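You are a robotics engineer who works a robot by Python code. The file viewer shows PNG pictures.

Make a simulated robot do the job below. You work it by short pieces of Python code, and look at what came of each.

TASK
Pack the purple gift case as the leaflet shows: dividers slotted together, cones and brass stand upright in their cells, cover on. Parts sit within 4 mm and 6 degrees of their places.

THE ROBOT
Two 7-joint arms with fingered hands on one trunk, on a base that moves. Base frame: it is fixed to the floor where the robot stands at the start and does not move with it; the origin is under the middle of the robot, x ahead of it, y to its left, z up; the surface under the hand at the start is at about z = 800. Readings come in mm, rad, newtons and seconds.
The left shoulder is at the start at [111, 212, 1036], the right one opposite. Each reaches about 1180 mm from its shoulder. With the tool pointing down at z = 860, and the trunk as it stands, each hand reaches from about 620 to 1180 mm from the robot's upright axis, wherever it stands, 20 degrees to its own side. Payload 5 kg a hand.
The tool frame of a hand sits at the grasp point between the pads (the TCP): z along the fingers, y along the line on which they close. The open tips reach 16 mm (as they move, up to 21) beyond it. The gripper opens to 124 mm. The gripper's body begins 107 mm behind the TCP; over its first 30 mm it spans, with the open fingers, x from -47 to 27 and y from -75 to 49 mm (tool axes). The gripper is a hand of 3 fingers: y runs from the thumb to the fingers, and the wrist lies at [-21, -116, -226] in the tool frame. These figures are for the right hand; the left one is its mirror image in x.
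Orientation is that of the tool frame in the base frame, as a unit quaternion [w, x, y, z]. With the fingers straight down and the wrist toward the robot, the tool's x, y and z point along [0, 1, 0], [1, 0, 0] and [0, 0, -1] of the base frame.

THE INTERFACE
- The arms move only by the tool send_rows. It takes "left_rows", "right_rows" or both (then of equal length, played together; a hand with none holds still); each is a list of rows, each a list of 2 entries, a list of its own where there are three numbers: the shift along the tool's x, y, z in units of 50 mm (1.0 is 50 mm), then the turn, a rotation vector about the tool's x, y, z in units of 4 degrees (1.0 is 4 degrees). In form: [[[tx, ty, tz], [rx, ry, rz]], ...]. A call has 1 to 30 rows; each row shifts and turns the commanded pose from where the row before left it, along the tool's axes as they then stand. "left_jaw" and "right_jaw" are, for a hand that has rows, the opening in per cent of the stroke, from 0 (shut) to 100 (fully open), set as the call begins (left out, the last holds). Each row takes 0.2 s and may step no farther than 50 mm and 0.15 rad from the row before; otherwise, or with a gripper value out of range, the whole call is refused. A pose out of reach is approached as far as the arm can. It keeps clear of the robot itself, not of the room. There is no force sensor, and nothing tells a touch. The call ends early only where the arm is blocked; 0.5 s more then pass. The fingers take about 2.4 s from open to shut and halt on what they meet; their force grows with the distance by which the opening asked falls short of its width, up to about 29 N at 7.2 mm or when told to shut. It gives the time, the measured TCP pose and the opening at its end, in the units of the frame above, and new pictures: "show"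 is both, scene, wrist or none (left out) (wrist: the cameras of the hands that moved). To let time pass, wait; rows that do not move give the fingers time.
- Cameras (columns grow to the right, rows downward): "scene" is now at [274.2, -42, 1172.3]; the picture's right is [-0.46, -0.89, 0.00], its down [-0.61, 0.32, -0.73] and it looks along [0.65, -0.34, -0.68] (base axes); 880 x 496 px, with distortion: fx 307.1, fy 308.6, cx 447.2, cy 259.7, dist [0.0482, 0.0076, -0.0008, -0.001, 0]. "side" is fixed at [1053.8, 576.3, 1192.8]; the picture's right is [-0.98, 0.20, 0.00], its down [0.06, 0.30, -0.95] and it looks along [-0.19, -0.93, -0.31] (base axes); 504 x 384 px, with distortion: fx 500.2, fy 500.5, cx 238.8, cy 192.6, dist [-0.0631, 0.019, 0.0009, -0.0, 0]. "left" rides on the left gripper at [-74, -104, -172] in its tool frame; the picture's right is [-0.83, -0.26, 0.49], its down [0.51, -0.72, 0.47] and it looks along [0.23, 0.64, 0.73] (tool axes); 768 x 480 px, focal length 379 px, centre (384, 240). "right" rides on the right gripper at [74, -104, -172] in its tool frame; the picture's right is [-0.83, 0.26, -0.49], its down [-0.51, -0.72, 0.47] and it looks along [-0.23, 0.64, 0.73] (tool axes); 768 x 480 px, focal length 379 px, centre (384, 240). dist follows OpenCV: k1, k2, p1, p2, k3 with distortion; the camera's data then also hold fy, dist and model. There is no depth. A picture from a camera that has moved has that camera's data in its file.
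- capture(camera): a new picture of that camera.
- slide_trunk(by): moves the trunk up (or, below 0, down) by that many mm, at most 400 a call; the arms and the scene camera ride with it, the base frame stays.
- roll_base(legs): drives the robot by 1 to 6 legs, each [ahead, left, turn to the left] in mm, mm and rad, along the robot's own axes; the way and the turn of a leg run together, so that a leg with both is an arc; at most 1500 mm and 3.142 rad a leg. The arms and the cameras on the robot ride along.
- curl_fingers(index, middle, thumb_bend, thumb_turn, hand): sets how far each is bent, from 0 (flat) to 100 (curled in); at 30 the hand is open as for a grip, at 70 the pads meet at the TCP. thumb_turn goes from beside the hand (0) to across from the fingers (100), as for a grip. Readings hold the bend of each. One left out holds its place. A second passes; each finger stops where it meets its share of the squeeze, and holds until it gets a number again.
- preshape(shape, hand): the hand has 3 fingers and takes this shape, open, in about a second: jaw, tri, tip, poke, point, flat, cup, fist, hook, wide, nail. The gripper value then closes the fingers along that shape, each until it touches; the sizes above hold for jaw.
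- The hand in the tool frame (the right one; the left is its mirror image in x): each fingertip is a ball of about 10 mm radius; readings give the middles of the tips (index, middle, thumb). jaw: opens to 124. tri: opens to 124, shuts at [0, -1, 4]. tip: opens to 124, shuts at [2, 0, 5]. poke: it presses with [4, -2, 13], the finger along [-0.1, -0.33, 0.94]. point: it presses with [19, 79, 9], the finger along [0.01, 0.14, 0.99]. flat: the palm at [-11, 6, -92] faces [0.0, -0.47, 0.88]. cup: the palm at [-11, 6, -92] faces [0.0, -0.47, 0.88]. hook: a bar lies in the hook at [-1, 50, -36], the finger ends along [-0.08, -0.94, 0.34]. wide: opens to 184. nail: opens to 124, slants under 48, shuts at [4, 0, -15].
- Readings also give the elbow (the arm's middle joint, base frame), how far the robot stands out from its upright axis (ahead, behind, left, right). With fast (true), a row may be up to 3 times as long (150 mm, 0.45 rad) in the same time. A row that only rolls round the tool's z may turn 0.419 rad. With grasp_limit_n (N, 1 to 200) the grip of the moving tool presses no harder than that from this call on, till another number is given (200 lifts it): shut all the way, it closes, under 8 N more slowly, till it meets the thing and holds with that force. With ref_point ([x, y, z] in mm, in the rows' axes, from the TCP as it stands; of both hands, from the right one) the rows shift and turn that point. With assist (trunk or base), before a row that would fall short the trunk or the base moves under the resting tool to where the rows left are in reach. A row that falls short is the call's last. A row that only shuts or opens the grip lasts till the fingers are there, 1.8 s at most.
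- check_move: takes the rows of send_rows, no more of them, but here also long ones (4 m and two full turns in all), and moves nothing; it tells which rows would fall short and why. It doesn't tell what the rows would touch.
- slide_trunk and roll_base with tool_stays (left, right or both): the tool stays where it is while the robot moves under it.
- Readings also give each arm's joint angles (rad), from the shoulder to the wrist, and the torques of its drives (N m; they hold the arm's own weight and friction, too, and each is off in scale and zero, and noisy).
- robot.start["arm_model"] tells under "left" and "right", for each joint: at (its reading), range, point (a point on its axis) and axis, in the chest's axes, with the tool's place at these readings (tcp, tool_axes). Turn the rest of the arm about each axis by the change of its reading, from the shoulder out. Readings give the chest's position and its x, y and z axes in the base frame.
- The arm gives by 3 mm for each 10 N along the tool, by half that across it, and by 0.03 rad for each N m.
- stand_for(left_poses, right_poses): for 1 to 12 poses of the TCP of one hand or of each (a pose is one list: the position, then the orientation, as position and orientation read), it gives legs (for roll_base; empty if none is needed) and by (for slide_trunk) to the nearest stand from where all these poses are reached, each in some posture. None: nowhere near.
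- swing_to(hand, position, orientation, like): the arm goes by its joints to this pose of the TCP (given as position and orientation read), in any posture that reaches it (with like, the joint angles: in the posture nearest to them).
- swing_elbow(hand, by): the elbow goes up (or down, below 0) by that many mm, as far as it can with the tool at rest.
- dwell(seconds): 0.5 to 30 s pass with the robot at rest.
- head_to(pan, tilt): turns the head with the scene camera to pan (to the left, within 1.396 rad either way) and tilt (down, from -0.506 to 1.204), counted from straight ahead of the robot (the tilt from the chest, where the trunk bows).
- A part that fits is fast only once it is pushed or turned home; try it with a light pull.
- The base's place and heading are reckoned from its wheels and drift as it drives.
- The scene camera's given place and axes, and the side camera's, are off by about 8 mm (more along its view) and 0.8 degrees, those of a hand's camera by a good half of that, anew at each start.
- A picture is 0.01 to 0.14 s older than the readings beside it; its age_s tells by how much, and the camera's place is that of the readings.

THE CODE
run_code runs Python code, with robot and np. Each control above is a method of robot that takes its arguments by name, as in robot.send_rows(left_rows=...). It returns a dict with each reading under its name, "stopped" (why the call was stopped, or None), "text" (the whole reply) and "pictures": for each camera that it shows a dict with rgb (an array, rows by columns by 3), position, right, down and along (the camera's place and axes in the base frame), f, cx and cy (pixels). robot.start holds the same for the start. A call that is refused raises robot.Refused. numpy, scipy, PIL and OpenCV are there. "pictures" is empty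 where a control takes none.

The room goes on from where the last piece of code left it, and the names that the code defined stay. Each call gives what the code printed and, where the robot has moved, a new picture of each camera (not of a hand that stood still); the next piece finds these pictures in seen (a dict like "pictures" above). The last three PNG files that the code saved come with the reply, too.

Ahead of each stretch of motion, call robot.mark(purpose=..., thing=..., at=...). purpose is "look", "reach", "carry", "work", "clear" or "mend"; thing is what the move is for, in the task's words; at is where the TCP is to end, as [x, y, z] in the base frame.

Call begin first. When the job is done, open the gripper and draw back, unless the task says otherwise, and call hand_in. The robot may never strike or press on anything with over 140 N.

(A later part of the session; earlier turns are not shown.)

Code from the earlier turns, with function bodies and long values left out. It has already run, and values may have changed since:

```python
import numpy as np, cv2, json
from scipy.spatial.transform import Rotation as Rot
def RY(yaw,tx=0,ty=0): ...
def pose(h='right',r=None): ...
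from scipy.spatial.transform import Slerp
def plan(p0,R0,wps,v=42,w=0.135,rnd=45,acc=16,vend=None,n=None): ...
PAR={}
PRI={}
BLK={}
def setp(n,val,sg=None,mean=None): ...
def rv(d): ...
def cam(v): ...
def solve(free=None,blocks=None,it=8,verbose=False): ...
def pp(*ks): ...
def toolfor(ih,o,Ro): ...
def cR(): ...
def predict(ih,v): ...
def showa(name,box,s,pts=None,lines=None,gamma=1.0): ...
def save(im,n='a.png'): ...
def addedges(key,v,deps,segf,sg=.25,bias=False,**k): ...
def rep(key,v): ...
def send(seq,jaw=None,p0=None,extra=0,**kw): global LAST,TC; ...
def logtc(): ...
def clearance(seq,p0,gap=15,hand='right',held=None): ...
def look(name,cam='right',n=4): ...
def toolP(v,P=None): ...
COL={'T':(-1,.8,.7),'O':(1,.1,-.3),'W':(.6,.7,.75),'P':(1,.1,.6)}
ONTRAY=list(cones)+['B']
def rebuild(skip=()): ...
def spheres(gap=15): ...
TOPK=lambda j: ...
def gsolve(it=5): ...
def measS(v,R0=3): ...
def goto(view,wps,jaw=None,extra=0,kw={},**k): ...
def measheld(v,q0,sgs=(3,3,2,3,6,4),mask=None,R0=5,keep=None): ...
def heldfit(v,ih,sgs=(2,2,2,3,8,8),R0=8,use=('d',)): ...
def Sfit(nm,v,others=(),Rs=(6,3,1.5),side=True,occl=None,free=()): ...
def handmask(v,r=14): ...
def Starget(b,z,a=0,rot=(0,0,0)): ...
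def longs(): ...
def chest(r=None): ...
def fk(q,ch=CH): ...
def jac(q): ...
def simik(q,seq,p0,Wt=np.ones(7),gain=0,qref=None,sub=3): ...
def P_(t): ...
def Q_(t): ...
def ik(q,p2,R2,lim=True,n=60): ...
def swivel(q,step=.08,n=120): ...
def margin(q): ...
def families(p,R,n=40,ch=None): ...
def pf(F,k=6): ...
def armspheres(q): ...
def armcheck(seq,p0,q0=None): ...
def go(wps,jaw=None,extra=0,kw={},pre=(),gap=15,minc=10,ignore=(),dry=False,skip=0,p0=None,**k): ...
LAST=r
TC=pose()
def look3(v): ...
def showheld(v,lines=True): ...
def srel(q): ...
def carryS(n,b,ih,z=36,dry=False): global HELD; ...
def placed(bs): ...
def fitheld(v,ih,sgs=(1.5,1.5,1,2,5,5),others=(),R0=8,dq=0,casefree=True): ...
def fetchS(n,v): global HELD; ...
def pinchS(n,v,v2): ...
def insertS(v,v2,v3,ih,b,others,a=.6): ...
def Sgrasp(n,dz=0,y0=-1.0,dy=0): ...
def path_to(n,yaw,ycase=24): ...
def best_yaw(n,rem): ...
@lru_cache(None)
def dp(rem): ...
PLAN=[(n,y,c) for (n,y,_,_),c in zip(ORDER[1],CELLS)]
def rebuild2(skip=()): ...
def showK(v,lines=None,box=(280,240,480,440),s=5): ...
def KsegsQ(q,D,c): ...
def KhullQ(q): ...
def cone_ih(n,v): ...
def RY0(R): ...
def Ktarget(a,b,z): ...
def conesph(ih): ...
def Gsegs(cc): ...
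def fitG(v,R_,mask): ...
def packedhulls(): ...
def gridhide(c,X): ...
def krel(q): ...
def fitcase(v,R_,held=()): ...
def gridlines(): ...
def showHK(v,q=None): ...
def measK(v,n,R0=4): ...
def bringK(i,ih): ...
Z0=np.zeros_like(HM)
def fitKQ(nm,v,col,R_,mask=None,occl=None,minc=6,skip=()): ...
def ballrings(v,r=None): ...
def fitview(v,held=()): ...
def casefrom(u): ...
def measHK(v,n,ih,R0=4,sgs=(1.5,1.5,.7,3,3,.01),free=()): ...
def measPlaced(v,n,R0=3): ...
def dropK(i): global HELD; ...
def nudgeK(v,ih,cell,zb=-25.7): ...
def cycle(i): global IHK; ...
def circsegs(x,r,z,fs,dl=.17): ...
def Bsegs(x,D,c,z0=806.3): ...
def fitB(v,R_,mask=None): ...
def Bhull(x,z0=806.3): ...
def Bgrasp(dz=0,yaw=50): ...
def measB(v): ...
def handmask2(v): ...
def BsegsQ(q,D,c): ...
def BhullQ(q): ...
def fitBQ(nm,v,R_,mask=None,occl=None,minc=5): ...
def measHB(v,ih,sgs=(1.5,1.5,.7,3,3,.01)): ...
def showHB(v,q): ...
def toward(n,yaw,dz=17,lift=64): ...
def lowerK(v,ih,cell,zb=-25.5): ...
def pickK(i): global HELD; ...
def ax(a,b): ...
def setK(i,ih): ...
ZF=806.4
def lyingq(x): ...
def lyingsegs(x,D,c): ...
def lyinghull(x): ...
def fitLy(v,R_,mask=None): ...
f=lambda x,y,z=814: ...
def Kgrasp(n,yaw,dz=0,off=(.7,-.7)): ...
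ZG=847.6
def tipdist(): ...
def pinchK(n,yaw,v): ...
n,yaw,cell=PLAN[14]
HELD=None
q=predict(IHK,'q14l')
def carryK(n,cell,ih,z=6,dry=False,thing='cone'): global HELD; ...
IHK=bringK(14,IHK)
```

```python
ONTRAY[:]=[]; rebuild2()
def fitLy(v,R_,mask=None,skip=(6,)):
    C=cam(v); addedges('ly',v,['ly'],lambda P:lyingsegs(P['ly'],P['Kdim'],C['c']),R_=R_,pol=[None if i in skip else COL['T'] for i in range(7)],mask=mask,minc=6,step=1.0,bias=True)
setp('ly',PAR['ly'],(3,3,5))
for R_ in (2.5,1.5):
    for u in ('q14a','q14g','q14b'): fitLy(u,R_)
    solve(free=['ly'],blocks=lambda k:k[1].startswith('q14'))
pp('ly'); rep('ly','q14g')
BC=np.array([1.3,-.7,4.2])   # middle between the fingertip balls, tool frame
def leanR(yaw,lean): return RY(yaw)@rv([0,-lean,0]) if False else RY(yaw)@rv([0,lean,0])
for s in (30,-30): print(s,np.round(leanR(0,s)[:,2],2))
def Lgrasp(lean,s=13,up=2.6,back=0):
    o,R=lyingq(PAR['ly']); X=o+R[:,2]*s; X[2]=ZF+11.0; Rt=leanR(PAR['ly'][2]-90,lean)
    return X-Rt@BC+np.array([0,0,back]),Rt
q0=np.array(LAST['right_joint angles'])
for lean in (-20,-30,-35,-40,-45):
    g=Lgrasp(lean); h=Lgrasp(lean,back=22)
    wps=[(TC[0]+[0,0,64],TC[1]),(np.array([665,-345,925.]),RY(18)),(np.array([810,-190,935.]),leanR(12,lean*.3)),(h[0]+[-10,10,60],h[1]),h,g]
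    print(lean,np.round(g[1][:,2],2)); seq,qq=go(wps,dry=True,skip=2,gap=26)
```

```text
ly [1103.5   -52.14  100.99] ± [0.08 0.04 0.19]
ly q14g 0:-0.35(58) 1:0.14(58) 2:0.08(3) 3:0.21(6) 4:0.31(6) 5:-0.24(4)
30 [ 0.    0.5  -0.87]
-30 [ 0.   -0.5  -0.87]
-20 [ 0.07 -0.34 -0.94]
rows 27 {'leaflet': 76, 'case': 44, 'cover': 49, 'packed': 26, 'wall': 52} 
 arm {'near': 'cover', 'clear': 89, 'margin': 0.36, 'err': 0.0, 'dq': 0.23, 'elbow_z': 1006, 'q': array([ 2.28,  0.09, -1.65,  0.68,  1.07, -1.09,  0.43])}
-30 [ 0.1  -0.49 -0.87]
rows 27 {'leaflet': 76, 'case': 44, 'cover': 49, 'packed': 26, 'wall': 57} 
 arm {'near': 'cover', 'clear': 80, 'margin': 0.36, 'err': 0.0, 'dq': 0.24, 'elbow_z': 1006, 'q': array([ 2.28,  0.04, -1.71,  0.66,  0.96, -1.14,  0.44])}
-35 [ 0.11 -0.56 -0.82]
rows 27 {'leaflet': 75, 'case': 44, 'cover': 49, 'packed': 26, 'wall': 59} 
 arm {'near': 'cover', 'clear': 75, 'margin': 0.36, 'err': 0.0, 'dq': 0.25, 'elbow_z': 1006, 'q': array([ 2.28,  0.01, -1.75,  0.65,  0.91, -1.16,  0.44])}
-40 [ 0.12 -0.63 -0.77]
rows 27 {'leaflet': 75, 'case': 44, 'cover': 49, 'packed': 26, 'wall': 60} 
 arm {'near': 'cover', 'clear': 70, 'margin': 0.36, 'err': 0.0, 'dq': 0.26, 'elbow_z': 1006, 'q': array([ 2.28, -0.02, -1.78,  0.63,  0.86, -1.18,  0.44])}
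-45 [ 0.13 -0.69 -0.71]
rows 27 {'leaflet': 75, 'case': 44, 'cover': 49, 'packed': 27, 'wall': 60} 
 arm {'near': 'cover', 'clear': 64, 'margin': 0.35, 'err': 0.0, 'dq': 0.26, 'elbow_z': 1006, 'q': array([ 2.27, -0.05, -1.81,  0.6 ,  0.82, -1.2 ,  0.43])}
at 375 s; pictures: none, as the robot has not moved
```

```python
qg=qq; g=Lgrasp(-45)
def Lset(xy,yaw,lean,z=13.2,back=0):
    Rt=leanR(yaw,lean); return np.r_[xy,ZF+z+back]-Rt@BC,Rt
def lowest(P,gap=18):
    S=spheres(gap); X=P[0]+S[:,:3]@P[1].T; return (X[:,2]-S[:,3])[2:].min()
print('lowest at grasp',lowest(g))
for xy in [(1022,-25),(1008,-70),(995,-120),(1085,-100),(1060,-185)]:
    for yaw in (-50,-35,-18,0,15):
        t=Lset(xy,yaw,50); mid=((g[0]+t[0])/2+[0,0,55],leanR((11+yaw)/2,2))
        seq=plan(*g,[(g[0]+[0,0,35],g[1]),mid,(t[0]+[0,0,35],t[1]),t])
        a=armcheck(seq,g,q0=qg); c=clearance(seq,g,18)
        print(xy,yaw,len(seq),{k:a[k] for k in ('near','clear','margin','err','dq','elbow_z')},np.round(a['q'],2),{k:int(v.min()) for k,v in c.items() if k in('leaflet','cover','wall')},round(lowest(t)))
```

```text
lowest at grasp 814.6175144212722
(1022, -25) -50 19 {'near': 'cover', 'clear': 13, 'margin': 0.35, 'err': 0.0, 'dq': 0.17, 'elbow_z': 938} [ 2.01  0.51 -1.4   1.53  0.4  -1.18  2.37] {'leaflet': 229, 'cover': 14, 'wall': 63} 817
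(1022, -25) -35 18 {'near': 'packed', 'clear': 12, 'margin': 0.35, 'err': 0.0, 'dq': 0.16, 'elbow_z': 923} [ 1.95  0.57 -1.31  1.51  0.53 -0.92  2.07] {'leaflet': 175, 'cover': 20, 'wall': 63} 817
(1022, -25) -18 17 {'near': 'packed', 'clear': 6, 'margin': 0.35, 'err': 0.0, 'dq': 0.11, 'elbow_z': 917} [ 1.93  0.59 -1.24  1.4   0.9  -0.69  1.55] {'leaflet': 125, 'cover': 24, 'wall': 63} 817
(1022, -25) 0 17 {'near': 'leaflet', 'clear': -9, 'margin': 0.35, 'err': 0.0, 'dq': 0.07, 'elbow_z': 907} [ 1.91  0.53 -1.13  1.2   1.5  -0.7   0.76] {'leaflet': 99, 'cover': 41, 'wall': 63} 817
(1022, -25) 15 17 {'near': 'leaflet', 'clear': -21, 'margin': 0.35, 'err': 0.0, 'dq': 0.09, 'elbow_z': 908} [ 1.91  0.42 -1.01  0.93  1.8  -0.92  0.24] {'leaflet': 107, 'cover': 75, 'wall': 63} 817
(1008, -70) -50 19 {'near': 'packed', 'clear': 18, 'margin': 0.35, 'err': 0.0, 'dq': 0.16, 'elbow_z': 936} [ 1.99  0.6  -1.38  1.61  0.41 -1.17  2.35] {'leaflet': 185, 'cover': 12, 'wall': 63} 817
(1008, -70) -35 18 {'near': 'packed', 'clear': 11, 'margin': 0.35, 'err': 0.0, 'dq': 0.16, 'elbow_z': 923} [ 1.94  0.66 -1.3   1.57  0.56 -0.9   2.05] {'leaflet': 130, 'cover': 17, 'wall': 63} 817
(1008, -70) -18 17 {'near': 'packed', 'clear': 12, 'margin': 0.35, 'err': 0.0, 'dq': 0.11, 'elbow_z': 919} [ 1.92  0.67 -1.24  1.46  0.95 -0.67  1.51] {'leaflet': 78, 'cover': 23, 'wall': 63} 817
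(1008, -70) 0 17 {'near': 'leaflet', 'clear': -27, 'margin': 0.35, 'err': 0.0, 'dq': 0.07, 'elbow_z': 908} [ 1.89  0.61 -1.13  1.25  1.55 -0.7   0.72] {'leaflet': 53, 'cover': 48, 'wall': 63} 817
(1008, -70) 15 17 {'near': 'leaflet', 'clear': -55, 'margin': 0.35, 'err': 0.0, 'dq': 0.1, 'elbow_z': 906} [ 1.9   0.5  -1.02  0.99  1.84 -0.94  0.22] {'leaflet': 67, 'cover': 77, 'wall': 63} 817
(995, -120) -50 19 {'near': 'packed', 'clear': 23, 'margin': 0.35, 'err': 0.0, 'dq': 0.16, 'elbow_z': 936} [ 1.97  0.7  -1.36  1.67  0.42 -1.13  2.33] {'leaflet': 137, 'cover': 12, 'wall': 63} 817
(995, -120) -35 18 {'near': 'packed', 'clear': 22, 'margin': 0.35, 'err': 0.0, 'dq': 0.15, 'elbow_z': 926} [ 1.92  0.75 -1.28  1.62  0.59 -0.87  2.01] {'leaflet': 82, 'cover': 16, 'wall': 63} 817
(995, -120) -18 17 {'near': 'leaflet', 'clear': 7, 'margin': 0.35, 'err': 0.0, 'dq': 0.1, 'elbow_z': 924} [ 1.91  0.76 -1.23  1.5   1.03 -0.65  1.45] {'leaflet': 27, 'cover': 34, 'wall': 63} 817
(995, -120) 0 17 {'near': 'leaflet', 'clear': -39, 'margin': 0.35, 'err': 0.0, 'dq': 0.08, 'elbow_z': 911} [ 1.88  0.7  -1.12  1.28  1.62 -0.71  0.65] {'leaflet': 6, 'cover': 53, 'wall': 63} 817
(995, -120) 15 17 {'near': 'leaflet', 'clear': -64, 'margin': 0.35, 'err': 0.0, 'dq': 0.1, 'elbow_z': 907} [ 1.89  0.58 -1.02  1.03  1.89 -0.96  0.18] {'leaflet': 32, 'cover': 67, 'wall': 63} 817
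(1085, -100) -50 19 {'near': 'cover', 'clear': 27, 'margin': 0.35, 'err': 0.0, 'dq': 0.17, 'elbow_z': 945} [ 2.02  0.53 -1.38  1.35  0.47 -1.    2.24] {'leaflet': 163, 'cover': 28, 'wall': 41} 817
(1085, -100) -35 18 {'near': 'leaflet', 'clear': 10, 'margin': 0.35, 'err': 0.0, 'dq': 0.15, 'elbow_z': 932} [ 1.97  0.57 -1.29  1.3   0.68 -0.77  1.87] {'leaflet': 113, 'cover': 30, 'wall': 37} 817
(1085, -100) -18 17 {'near': 'leaflet', 'clear': -29, 'margin': 0.35, 'err': 0.0, 'dq': 0.09, 'elbow_z': 926} [ 1.95  0.56 -1.21  1.15  1.19 -0.62  1.19] {'leaflet': 78, 'cover': 59, 'wall': 33} 817
(1085, -100) 0 17 {'near': 'leaflet', 'clear': -50, 'margin': 0.35, 'err': 0.0, 'dq': 0.08, 'elbow_z': 918} [ 1.94  0.45 -1.02  0.85  1.69 -0.8   0.39] {'leaflet': 79, 'cover': 86, 'wall': 12} 817
(1085, -100) 15 17 {'near': 'leaflet', 'clear': -22, 'margin': 0.19, 'err': 0.0, 'dq': 0.16, 'elbow_z': 981} [ 2.08  0.2  -0.9   0.22  1.9  -1.14 -0.22] {'leaflet': 107, 'cover': 86, 'wall': -3} 817
(1060, -185) -50 19 {'near': 'leaflet', 'clear': 14, 'margin': 0.35, 'err': 0.0, 'dq': 0.16, 'elbow_z': 942} [ 1.98  0.69 -1.34  1.46  0.5  -0.96  2.19] {'leaflet': 74, 'cover': 35, 'wall': 40} 817
(1060, -185) -35 18 {'near': 'leaflet', 'clear': -13, 'margin': 0.35, 'err': 0.0, 'dq': 0.15, 'elbow_z': 933} [ 1.94  0.73 -1.27  1.39  0.75 -0.73  1.8 ] {'leaflet': 25, 'cover': 67, 'wall': 36} 817
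(1060, -185) -18 18 {'near': 'leaflet', 'clear': -50, 'margin': 0.35, 'err': 0.0, 'dq': 0.09, 'elbow_z': 927} [ 1.93  0.7  -1.19  1.22  1.31 -0.61  1.07] {'leaflet': -1, 'cover': 86, 'wall': 31} 817
(1060, -185) 0 17 {'near': 'leaflet', 'clear': -76, 'margin': 0.35, 'err': 0.0, 'dq': 0.09, 'elbow_z': 916} [ 1.91  0.58 -1.02  0.93  1.78 -0.84  0.33] {'leaflet': 27, 'cover': 86, 'wall': 10} 817
(1060, -185) 15 17 {'near': 'leaflet', 'clear': -76, 'margin': 0.35, 'err': 0.0, 'dq': 0.1, 'elbow_z': 952} [ 2.01  0.39 -0.94  0.47  1.95 -1.16 -0.15] {'leaflet': 57, 'cover': 86, 'wall': -5} 817
at 375 s; pictures: none, as the robot has not moved
```

```python
lean=-54
g=Lgrasp(lean); h=Lgrasp(lean,back=22)
wps=[(TC[0]+[0,0,64],TC[1]),(np.array([665,-345,925.]),RY(18)),(np.array([810,-190,935.]),leanR(12,lean*.25)),(h[0]+[-10,10,60],h[1]),h,g]
seq,qg=go(wps,dry=True,skip=2,gap=26)
S=spheres(26); X=g[0]+S[:,:3]@g[1].T; print(np.round(np.c_[X,X[:,2]-S[:,3]]))
for xy in [(1008,-70),(1085,-100),(1075,-135)]:
  for ln in (32,38):
    for yaw in (-65,-50,-35,-18):
        t=Lset(xy,yaw,ln); mid=((g[0]+t[0])/2+[0,0,45],leanR((11+yaw)/2,(lean+ln)/2))
        seq=plan(*g,[(g[0]+[0,0,30],g[1]),mid,(t[0]+[0,0,30],t[1]),t])
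        a=armcheck(seq,g,q0=qg); c=clearance(seq,g,18)
        print(xy,ln,yaw,len(seq),{k:a[k] for k in ('near','clear','margin','dq','elbow_z')},np.round(a['q'],2),{k:int(v.min()) for k,v in c.items() if k in('leaflet','cover','wall')},round(lowest(t)))
```

```text
rows 27 {'leaflet': 75, 'case': 45, 'cover': 49, 'packed': 27, 'wall': 61} 
 arm {'near': 'cover', 'clear': 50, 'margin': 0.29, 'err': 0.0, 'dq': 0.26, 'elbow_z': 1006, 'q': array([ 2.25, -0.11, -1.88,  0.55,  0.74, -1.23,  0.41])}
[[1124.  -36.  817.  807.]
 [1079.  -44.  818.  807.]
 [1131.  -25.  823.  813.]
 [1133.   -1.  837.  826.]
 [1125.   23.  853.  841.]
 [1116.   47.  869.  855.]
 [1089.   -3.  863.  852.]
 [1104.  -10.  857.  846.]
 [1128.   -8.  857.  845.]
 [1130.   13.  872.  860.]
 [1128.   35.  888.  874.]
 [1061.  -33.  829.  818.]
 [1051.  -18.  841.  828.]
 [1044.   -2.  854.  837.]
 [1040.   21.  871.  852.]
 [1038.   42.  886.  866.]
 [1083.   56.  895.  863.]
 [1036.   64.  914.  879.]
 [ 992.   77.  936.  896.]
 [ 955.  108.  971.  909.]
 [ 964.  123.  862.  834.]
 [ 973.  101.  894.  874.]]
(1008, -70) 32 -65 19 {'near': 'cover', 'clear': 54, 'margin': 0.29, 'dq': 0.17, 'elbow_z': 994} [ 2.15  0.42 -1.49  1.42  0.65 -1.55  2.32] {'leaflet': 251, 'cover': 49, 'wall': 64} 819
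(1008, -70) 32 -50 18 {'near': 'cover', 'clear': 54, 'margin': 0.29, 'dq': 0.16, 'elbow_z': 985} [ 2.12  0.51 -1.45  1.47  0.67 -1.35  2.1 ] {'leaflet': 226, 'cover': 48, 'wall': 64} 819
(1008, -70) 32 -35 17 {'near': 'packed', 'clear': 53, 'margin': 0.29, 'dq': 0.14, 'elbow_z': 976} [ 2.09  0.57 -1.4   1.48  0.75 -1.14  1.82] {'leaflet': 179, 'cover': 49, 'wall': 64} 819
(1008, -70) 32 -18 16 {'near': 'packed', 'clear': 42, 'margin': 0.29, 'dq': 0.1, 'elbow_z': 967} [ 2.06  0.6  -1.34  1.41  0.96 -0.95  1.42] {'leaflet': 132, 'cover': 55, 'wall': 64} 819
(1008, -70) 38 -65 20 {'near': 'cover', 'clear': 46, 'margin': 0.29, 'dq': 0.17, 'elbow_z': 981} [ 2.11  0.46 -1.48  1.48  0.56 -1.5   2.4 ] {'leaflet': 243, 'cover': 37, 'wall': 64} 819
(1008, -70) 38 -50 19 {'near': 'cover', 'clear': 48, 'margin': 0.29, 'dq': 0.16, 'elbow_z': 970} [ 2.08  0.54 -1.43  1.53  0.59 -1.29  2.18] {'leaflet': 211, 'cover': 38, 'wall': 64} 819
(1008, -70) 38 -35 18 {'near': 'packed', 'clear': 36, 'margin': 0.29, 'dq': 0.14, 'elbow_z': 959} [ 2.04  0.6  -1.37  1.52  0.7  -1.07  1.89] {'leaflet': 162, 'cover': 43, 'wall': 64} 819
(1008, -70) 38 -18 17 {'near': 'packed', 'clear': 29, 'margin': 0.29, 'dq': 0.1, 'elbow_z': 951} [ 2.01  0.63 -1.31  1.43  0.96 -0.86  1.45] {'leaflet': 112, 'cover': 51, 'wall': 64} 819
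(1085, -100) 32 -65 19 {'near': 'cover', 'clear': 54, 'margin': 0.28, 'dq': 0.19, 'elbow_z': 1007} [ 2.18  0.35 -1.53  1.14  0.7  -1.37  2.2 ] {'leaflet': 252, 'cover': 83, 'wall': 41} 819
(1085, -100) 32 -50 18 {'near': 'cover', 'clear': 54, 'margin': 0.29, 'dq': 0.17, 'elbow_z': 995} [ 2.15  0.43 -1.47  1.2   0.73 -1.19  1.96] {'leaflet': 205, 'cover': 82, 'wall': 39} 819
(1085, -100) 32 -35 17 {'near': 'leaflet', 'clear': 45, 'margin': 0.29, 'dq': 0.13, 'elbow_z': 984} [ 2.11  0.48 -1.4   1.19  0.84 -1.01  1.65] {'leaflet': 161, 'cover': 84, 'wall': 40} 819
(1085, -100) 32 -18 16 {'near': 'leaflet', 'clear': 16, 'margin': 0.29, 'dq': 0.09, 'elbow_z': 973} [ 2.08  0.5  -1.32  1.1   1.1  -0.86  1.17] {'leaflet': 122, 'cover': 86, 'wall': 35} 819
(1085, -100) 38 -65 20 {'near': 'cover', 'clear': 49, 'margin': 0.29, 'dq': 0.19, 'elbow_z': 994} [ 2.15  0.39 -1.51  1.21  0.61 -1.33  2.3 ] {'leaflet': 240, 'cover': 65, 'wall': 41} 819
(1085, -100) 38 -50 19 {'near': 'cover', 'clear': 50, 'margin': 0.29, 'dq': 0.16, 'elbow_z': 980} [ 2.11  0.47 -1.44  1.26  0.65 -1.13  2.05] {'leaflet': 189, 'cover': 65, 'wall': 41} 819
(1085, -100) 38 -35 18 {'near': 'leaflet', 'clear': 34, 'margin': 0.29, 'dq': 0.14, 'elbow_z': 968} [ 2.07  0.52 -1.37  1.24  0.79 -0.93  1.72] {'leaflet': 143, 'cover': 67, 'wall': 39} 819
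(1085, -100) 38 -18 17 {'near': 'leaflet', 'clear': 0, 'margin': 0.29, 'dq': 0.08, 'elbow_z': 957} [ 2.04  0.52 -1.28  1.12  1.12 -0.79  1.19] {'leaflet': 105, 'cover': 80, 'wall': 35} 819
(1075, -135) 32 -65 19 {'near': 'cover', 'clear': 54, 'margin': 0.29, 'dq': 0.18, 'elbow_z': 1003} [ 2.17  0.42 -1.51  1.21  0.69 -1.38  2.19] {'leaflet': 216, 'cover': 79, 'wall': 40} 819
(1075, -135) 32 -50 18 {'near': 'cover', 'clear': 54, 'margin': 0.29, 'dq': 0.16, 'elbow_z': 992} [ 2.14  0.5  -1.45  1.26  0.73 -1.19  1.95] {'leaflet': 169, 'cover': 78, 'wall': 39} 819
(1075, -135) 32 -35 17 {'near': 'leaflet', 'clear': 28, 'margin': 0.29, 'dq': 0.13, 'elbow_z': 982} [ 2.1   0.55 -1.39  1.24  0.85 -1.01  1.63] {'leaflet': 125, 'cover': 82, 'wall': 39} 819
(1075, -135) 32 -18 16 {'near': 'leaflet', 'clear': -5, 'margin': 0.29, 'dq': 0.09, 'elbow_z': 972} [ 2.07  0.56 -1.32  1.15  1.12 -0.86  1.15] {'leaflet': 86, 'cover': 85, 'wall': 35} 819
(1075, -135) 38 -65 20 {'near': 'cover', 'clear': 50, 'margin': 0.29, 'dq': 0.18, 'elbow_z': 990} [ 2.14  0.46 -1.49  1.28  0.6  -1.33  2.29] {'leaflet': 204, 'cover': 62, 'wall': 40} 819
(1075, -135) 38 -50 19 {'near': 'leaflet', 'clear': 47, 'margin': 0.29, 'dq': 0.15, 'elbow_z': 977} [ 2.1   0.54 -1.43  1.31  0.65 -1.12  2.04] {'leaflet': 153, 'cover': 62, 'wall': 40} 819
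(1075, -135) 38 -35 18 {'near': 'leaflet', 'clear': 15, 'margin': 0.29, 'dq': 0.13, 'elbow_z': 966} [ 2.06  0.59 -1.36  1.28  0.81 -0.92  1.7 ] {'leaflet': 107, 'cover': 68, 'wall': 38} 819
(1075, -135) 38 -18 17 {'near': 'leaflet', 'clear': -19, 'margin': 0.29, 'dq': 0.08, 'elbow_z': 957} [ 2.03  0.59 -1.28  1.16  1.15 -0.78  1.16] {'leaflet': 69, 'cover': 85, 'wall': 34} 819
at 375 s; pictures: none, as the robot has not moved
```

```python
import inspect
from PIL import Image
ims=[]
for c in ['scene','side','right']:
    r=robot.capture(camera=c); Image.fromarray(r['pictures'][c]['rgb']).save(f'now_{c}.png')
print(r['text'][:3000])
```

```text
taken
at 375 s; pictures: now_scene.png, now_side.png, now_right.png
```

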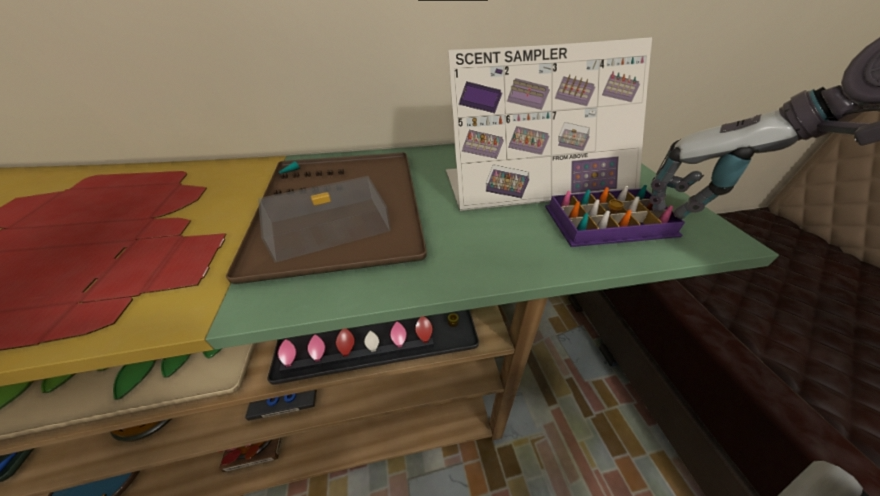

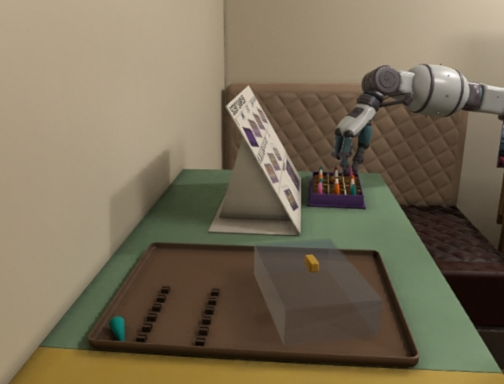

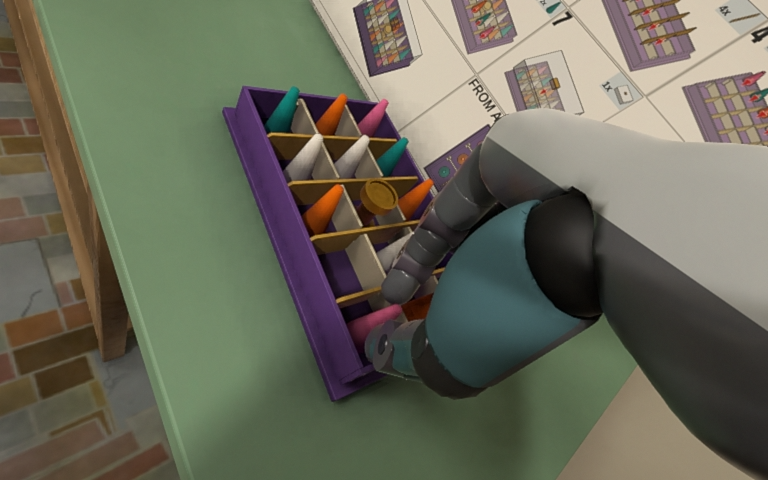

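```python
rebuild2()
h=Lgrasp(-54,back=22); g=Lgrasp(-54)
print(h[0],g[0],TC[0],pose()[0])
wps=[(TC[0]+[0,0,64],TC[1]),(np.array([665,-345,925.]),RY(18)),(np.array([810,-190,935.]),leanR(12,-13.5)),(h[0]+[-10,10,60],h[1]),h]
seq,q=go(wps,dry=True,gap=18)
c=clearance(seq,TC,18)
for k in c: print(k,c[k])
print([round(lowest(P,25)) for P in seq])
```

```text
[1101.23  -36.82  842.92] [1101.23  -36.82  820.92] [ 502.3  -644.12  851.91] [ 501.7 -643.8  852.1]
rows 26 {'leaflet': 77, 'case': 8, 'cover': 49, 'packed': 4, 'wall': 64} 
 arm {'near': 'cover', 'clear': 69, 'margin': 0.3, 'err': 0.0, 'dq': 0.25, 'elbow_z': 1006, 'q': array([ 2.28, -0.11, -1.87,  0.56,  0.75, -1.24,  0.39])}
leaflet [116 121 133 135 129 123 117 110 104  97  87  77  77  88 109 131 156 183 212 244 278 314 349 371 372 371]
case [  8  20  46  69  73  75  73  73  85 111 143 178 214 250 287 324 358 391 425 460 495 532 568 597 605 604]
cover [495 496 479 439 398 358 319 280 240 201 165 133 106  83  66  58  54  50  49  59  77 100  99  99  91  89]
packed [  4   8  26  49  50  51  53  58  82 114 150 186 223 261 299 337 373 408 444 480 518 556 593 623 632 631]
wall [430 430 425 417 408 400 391 383 374 365 353 338 322 306 290 269 246 221 195 169 143 116  91  71  66  64]
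[859, 884, 912, 915, 916, 917, 918, 919, 920, 921, 922, 924, 926, 928, 929, 929, 925, 920, 916, 911, 907, 902, 895, 869, 844, 835]
at 375 s; pictures: none, as the robot has not moved
```

```python
robot.mark(purpose='mend',thing='teal cone',at=[float(x) for x in g[0]])
r=send(seq[:4])   # clear of the packed cones first, with the fingers as they are
assert not r['stopped']
r=send(seq[4:],jaw=20); print(r['right_joint angles']); logtc()
look('m0')
save(showa('m0',(200,180,560,460),3,lines=lyinghull(PAR['ly'])+ballrings('m0'),gamma=.7),'a.png')
```

```text
t 376.1 stop None p [ 534.  -587.1  918.9] rpy [-0.45 -1.81 23.1 ] gap 16.9 tips [[3.7, 17.2, 4.4], [-13.4, -4.2, -57.0], [0.7, -18.2, 2.9]] elbow [2.4, -677.4, 1017.4]
   reading-cmd [ 0.69 -0.    1.26] [-0.13  0.2  -0.04]
t 380.9 stop None p [1101.1  -35.4  843.4] rpy [-54.     0.01  11.29] gap 25.7 tips [[1.7, 21.7, 5.3], [-13.4, -4.2, -57.0], [-0.2, -23.1, 2.6]] elbow [582.6, -133.4, 1023.5]
   reading-cmd [-0.13  1.42  0.48] [-0.01  0.01  0.29]
[2.218, -0.091, -1.672, 0.567, 0.557, -1.279, 0.342]
at 381 s; pictures: scene, right, side, a.png
```

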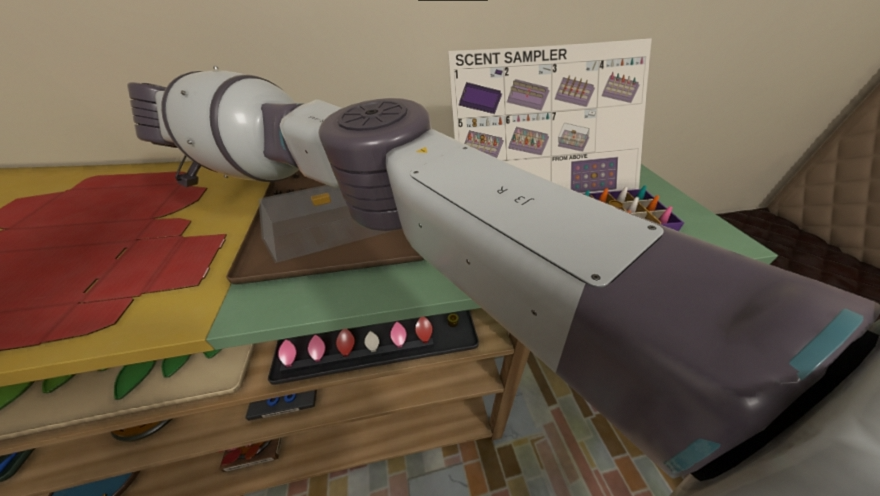

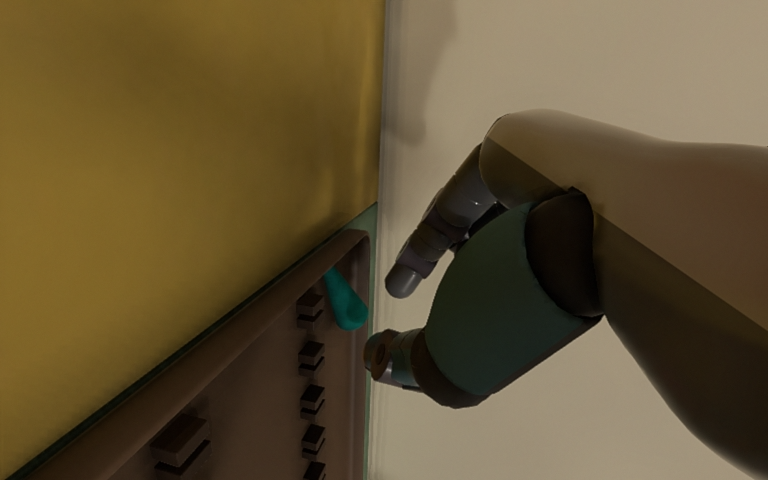

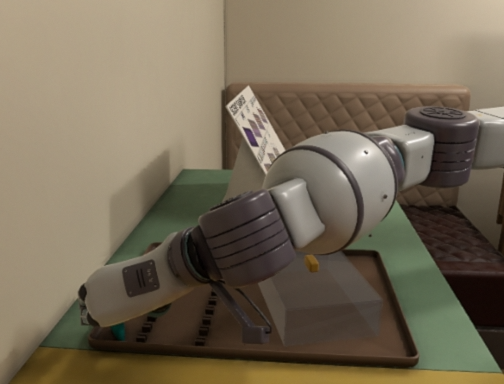

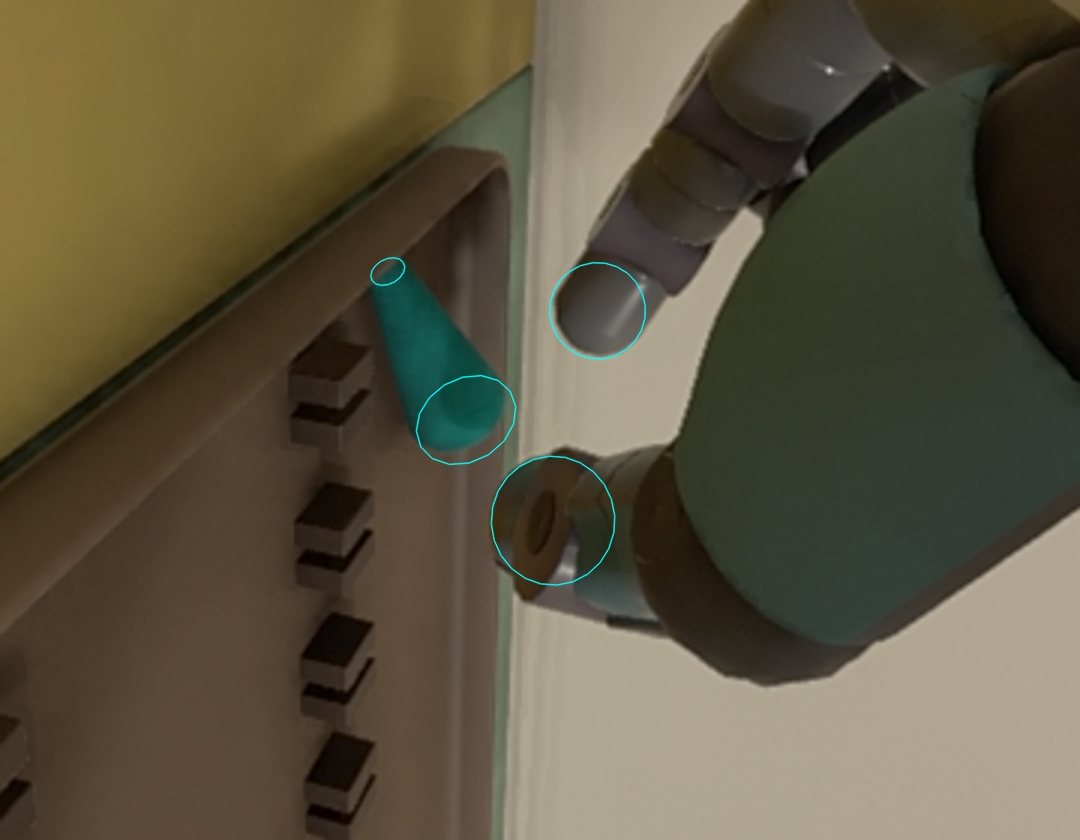

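```python
print(cam('m0')['c'],toolP('m0')[0])
print([k for k in BLK if k[0]=='ly'],PRI['ly'])
for R_ in (6,3,2):
    fitLy('m0',R_,mask=Z0)
    solve(free=['ly','v:m0'],blocks=lambda k:k[0]=='ly')
    pp('ly','v:m0')
for k in [k for k in BLK if k[0]=='ly']: rep(*k)
save(showa('m0',(280,240,420,380),7,lines=lyinghull(PAR['ly'])+ballrings('m0'),gamma=.6),'a.png')
```

```text
[962.7  117.63 881.29] [1100.31  -36.32  843.34]
[('ly', 'u0s'), ('ly', 'u0d'), ('ly', 'q14a'), ('ly', 'q14g'), ('ly', 'q14b')] (array([1104.85,  -51.42,  100.59]), array([3., 3., 5.]))
ly [1103.66  -52.12  100.96] ± [0.07 0.04 0.16]
v:m0 [-2.24 -0.17  2.69 -0.24  0.06  0.08] ± [0.28 0.33 0.13 0.13 0.15 0.14]
ly [1103.69  -52.11  101.03] ± [0.07 0.04 0.16]
v:m0 [-2.06 -0.33  2.55 -0.25  0.07  0.02] ± [0.28 0.33 0.13 0.13 0.15 0.14]
ly [1103.69  -52.11  101.04] ± [0.07 0.04 0.16]
v:m0 [-1.96 -0.46  2.5  -0.25  0.06  0.03] ± [0.28 0.33 0.13 0.13 0.15 0.14]
ly u0s 0:-0.54(15) 1:-0.34(16) 2:-0.16(1) 3:-0.11(1) 4:-0.11(2) 5:-0.53(1) 6:0.77(1)
ly u0d 0:1.11(14) 1:-1.09(19) 2:-2.26(2) 3:-1.87(3) 4:-1.37(3) 5:-0.96(2)
ly q14a 0:0.54(55) 1:-0.55(55) 2:-0.86(3) 3:-0.48(6) 4:-0.40(6) 5:-0.61(3)
ly q14g 0:-0.54(58) 1:0.33(58) 2:0.08(3) 3:0.21(6) 4:0.31(6) 5:-0.24(4)
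ly q14b 0:-1.38(1) 1:1.27(54) 2:0.17(3) 3:0.29(6) 4:0.27(6) 5:-0.23(4)
ly m0 0:-0.08(46) 1:-0.21(46) 2:0.02(6) 3:-0.01(7) 4:-0.07(7) 5:-0.27(6)
at 381 s; pictures: a.png
```

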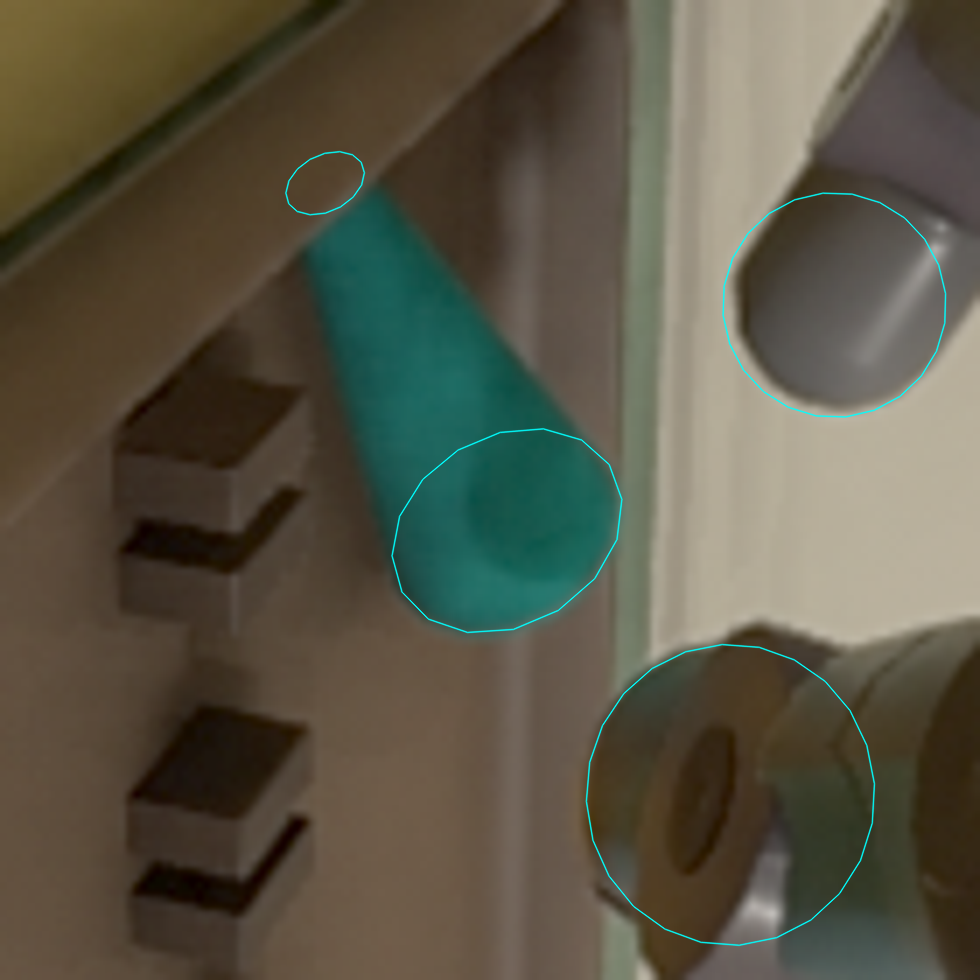

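```python
g=Lgrasp(-54); p,R=toolP('m0'); print(p,g[0])
robot.mark(purpose='mend',thing='teal cone',at=[float(x) for x in g[0]])
r=goto('m0',[(g[0]+[0,0,1.0],g[1])],v=12,acc=8)
look('m1'); PAR['v:m1']=PAR['v:m0'].copy(); PRI['v:m1']=(PAR['v:m0'].copy(),np.array([1,1,1,.15,.15,.15]))
for R_ in (4,2,1.5):
    fitLy('m1',R_,mask=handmask2('m1',25) if False else Z0)
    solve(free=['v:m1'],blocks=lambda k:k==('ly','m1'))
pp('v:m1'); rep('ly','m1'); p,R=toolP('m1'); print(p,p-g[0])
save(showa('m1',(310,240,470,400),6,lines=lyinghull(PAR['ly'])+ballrings('m1'),gamma=.6),'a.png')
```

```text
[1098.36  -36.78  845.84] [1101.41  -36.78  820.92]
t 381.9 stop None p [1103.3  -35.9  820.1] rpy [-53.99  -0.25  10.78] gap 25.7 tips [[2.1, 20.8, 4.8], [-13.4, -4.2, -57.0], [-0.2, -23.1, 2.6]] elbow [578.8, -118.4, 1008.7]
   reading-cmd [-0.97  0.76  1.04] [-0.14 -0.16 -0.07]
v:m1 [-1.86 -0.43  2.76 -0.33  0.04  0.1 ] ± [0.64 0.76 0.16 0.14 0.15 0.14]
ly m1 0:-0.07(34) 5:0.00(7)
[1101.48  -37.35  823.55] [ 0.06 -0.57  2.63]
at 382 s; pictures: scene, right, side, a.png
```

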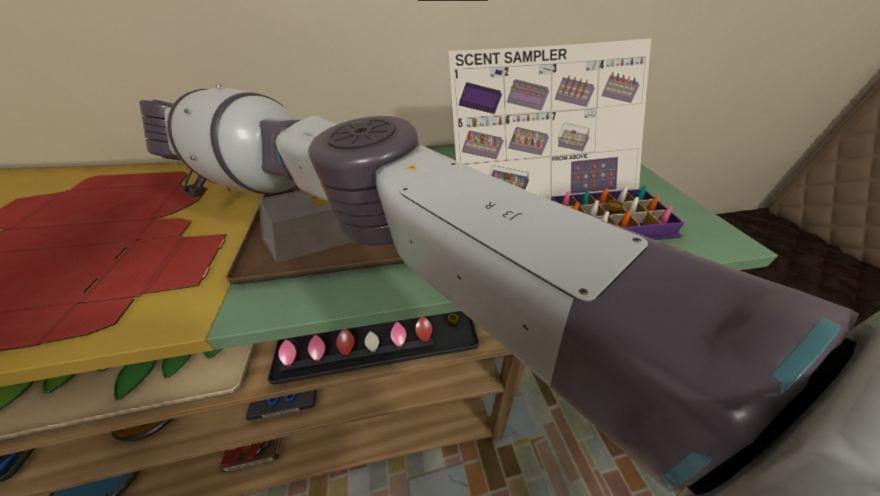

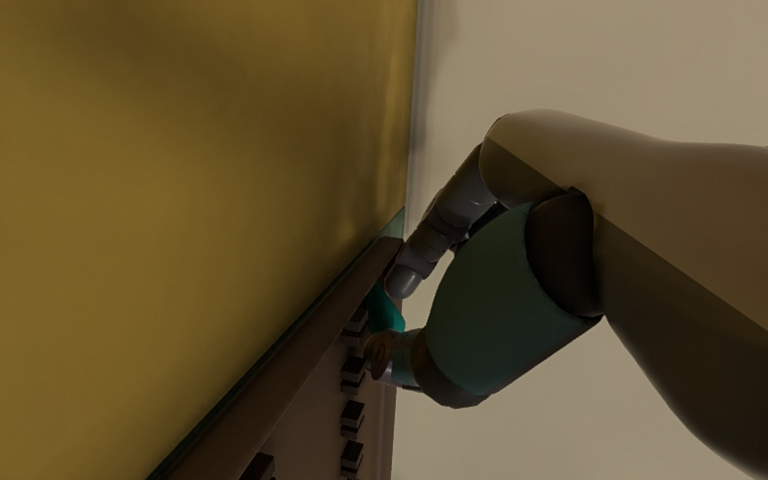

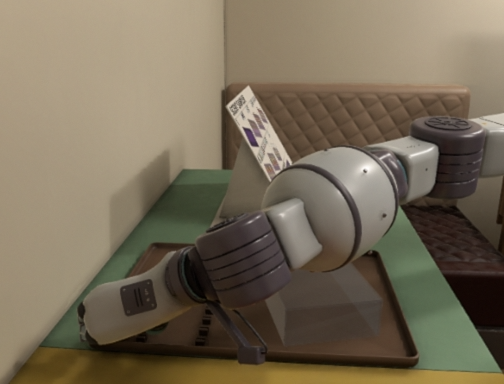

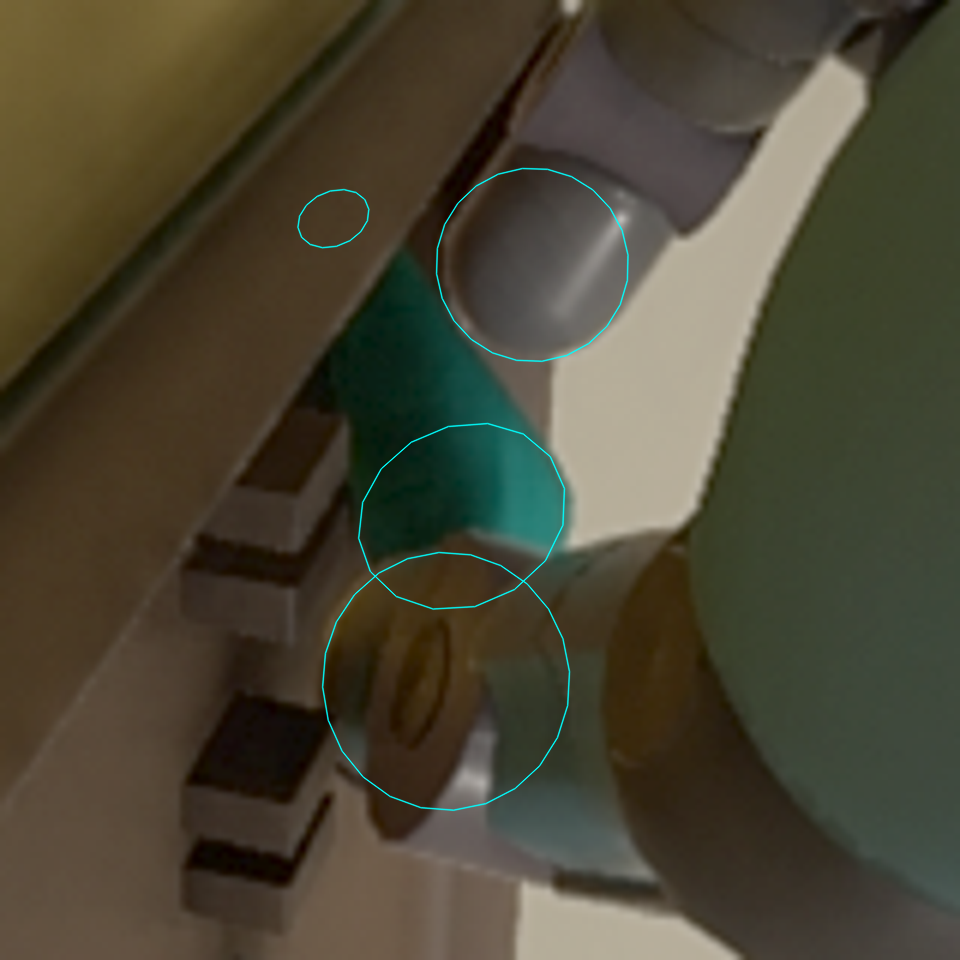

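```python
p,R=toolP('m1'); d=g[0]-p; d[2]+=0.3; d[0]-=0.5; print(d)
r=send([(p+d,R)],p0=(p,R))
r=send([TC],jaw=0,grasp_limit_n=4.5)
print('tips apart',tipdist())
look('m2'); PAR['v:m2']=PAR['v:m1'].copy(); PRI['v:m2']=(PAR['v:m1'].copy(),np.array([.6,.6,.6,.15,.15,.15]))
print(toolP('m2')[0]-g[0])
save(showa('m2',(310,240,470,400),6,lines=lyinghull(PAR['ly'])+ballrings('m2'),gamma=.6),'a.png')
```

```text
[-0.56  0.57 -2.33]
t 382.6 stop None p [1103.   -35.5  819.1] rpy [-53.93  -0.33  10.82] gap 23.4 tips [[2.2, 22.6, 6.2], [-13.4, -4.2, -57.0], [-0.1, -21.3, 2.8]] elbow [579.3, -121.4, 1006.1]
   reading-cmd [-0.7   0.57  2.37] [-0.06 -0.23 -0.03]
t 383.3 stop None p [1103.2  -35.2  819.3] rpy [-53.93  -0.33  10.82] gap 6.1 tips [[1.9, 15.4, 6.6], [-13.4, -4.2, -57.0], [0.3, -17.6, 3.4]] elbow [581.8, -120.2, 1007.5]
   reading-cmd [-0.5   0.87  2.57] [-0.06 -0.23 -0.03]
tips apart 33.0
[-0.76  0.26  1.81]
at 383 s; pictures: scene, right, side, a.png
```

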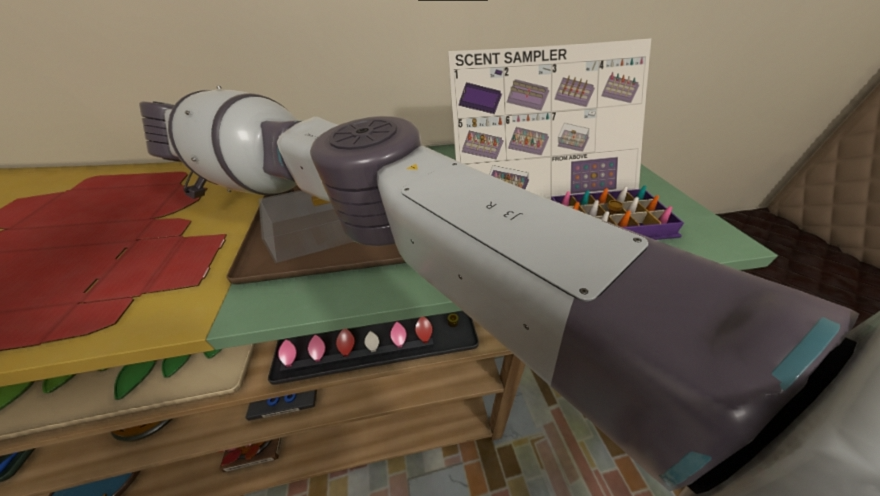

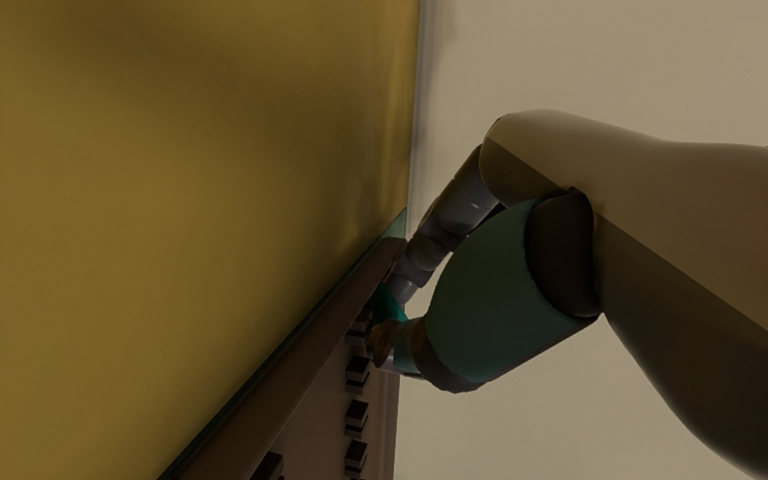

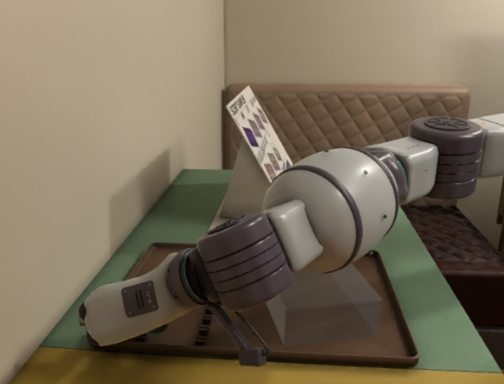

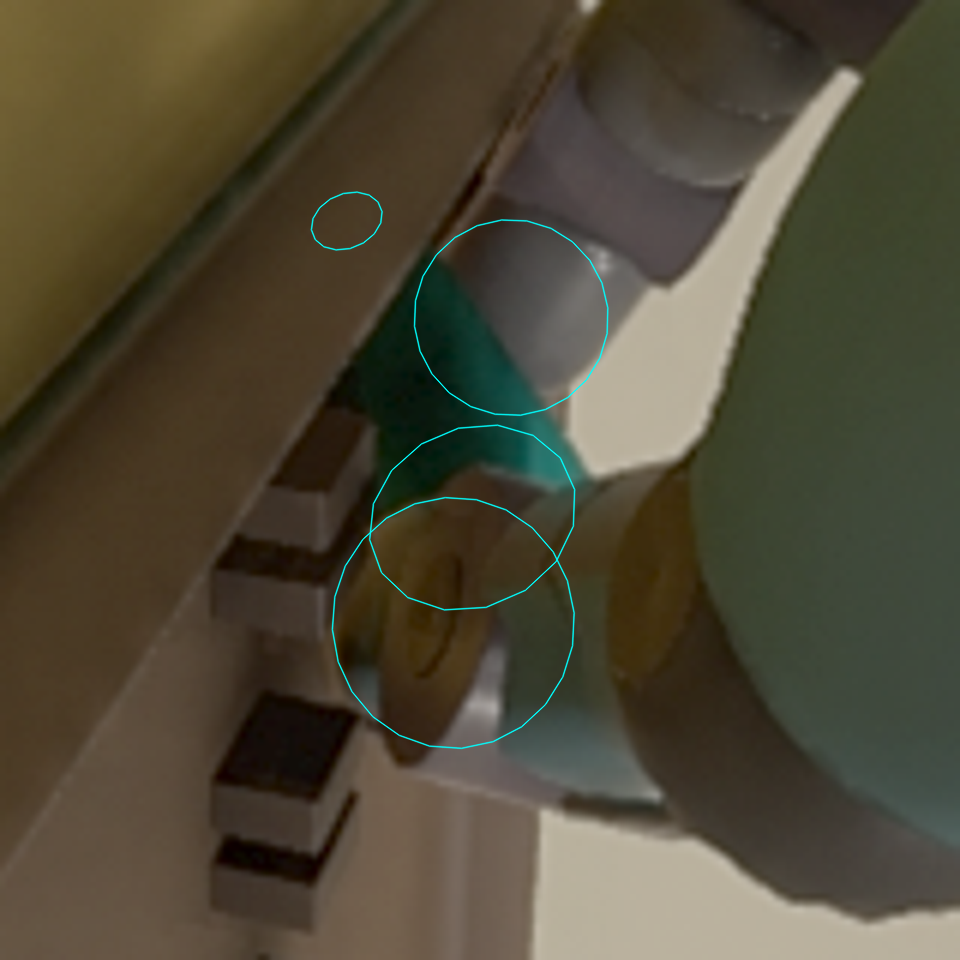

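```python
robot.mark(purpose='mend',thing='teal cone',at=[float(x) for x in TC[0]+[0,0,35]])
p,R=TC
r=send([(p+[0,0,z],R) for z in (4,11,21,30,35)])
print('tips apart',tipdist())
look('m3'); PAR['v:m3']=PAR['v:m1'].copy(); PRI['v:m3']=(PAR['v:m1'].copy(),np.array([.6,.6,.6,.15,.15,.15]))
save(showa('m3',(310,240,470,400),6,lines=ballrings('m3'),gamma=.6),'a.png')
```

```text
t 384.8 stop None p [1103.2  -36.4  852.8] rpy [-54.02  -0.21  10.86] gap 8.1 tips [[2.8, 14.5, 6.0], [-11.5, -3.7, -65.0], [0.3, -17.6, 3.4]] elbow [583.1, -124.8, 1024.2]
   reading-cmd [-0.5  -0.33  1.07] [-0.18 -0.13  0.  ]
tips apart 32.1
at 385 s; pictures: scene, right, side, a.png
```

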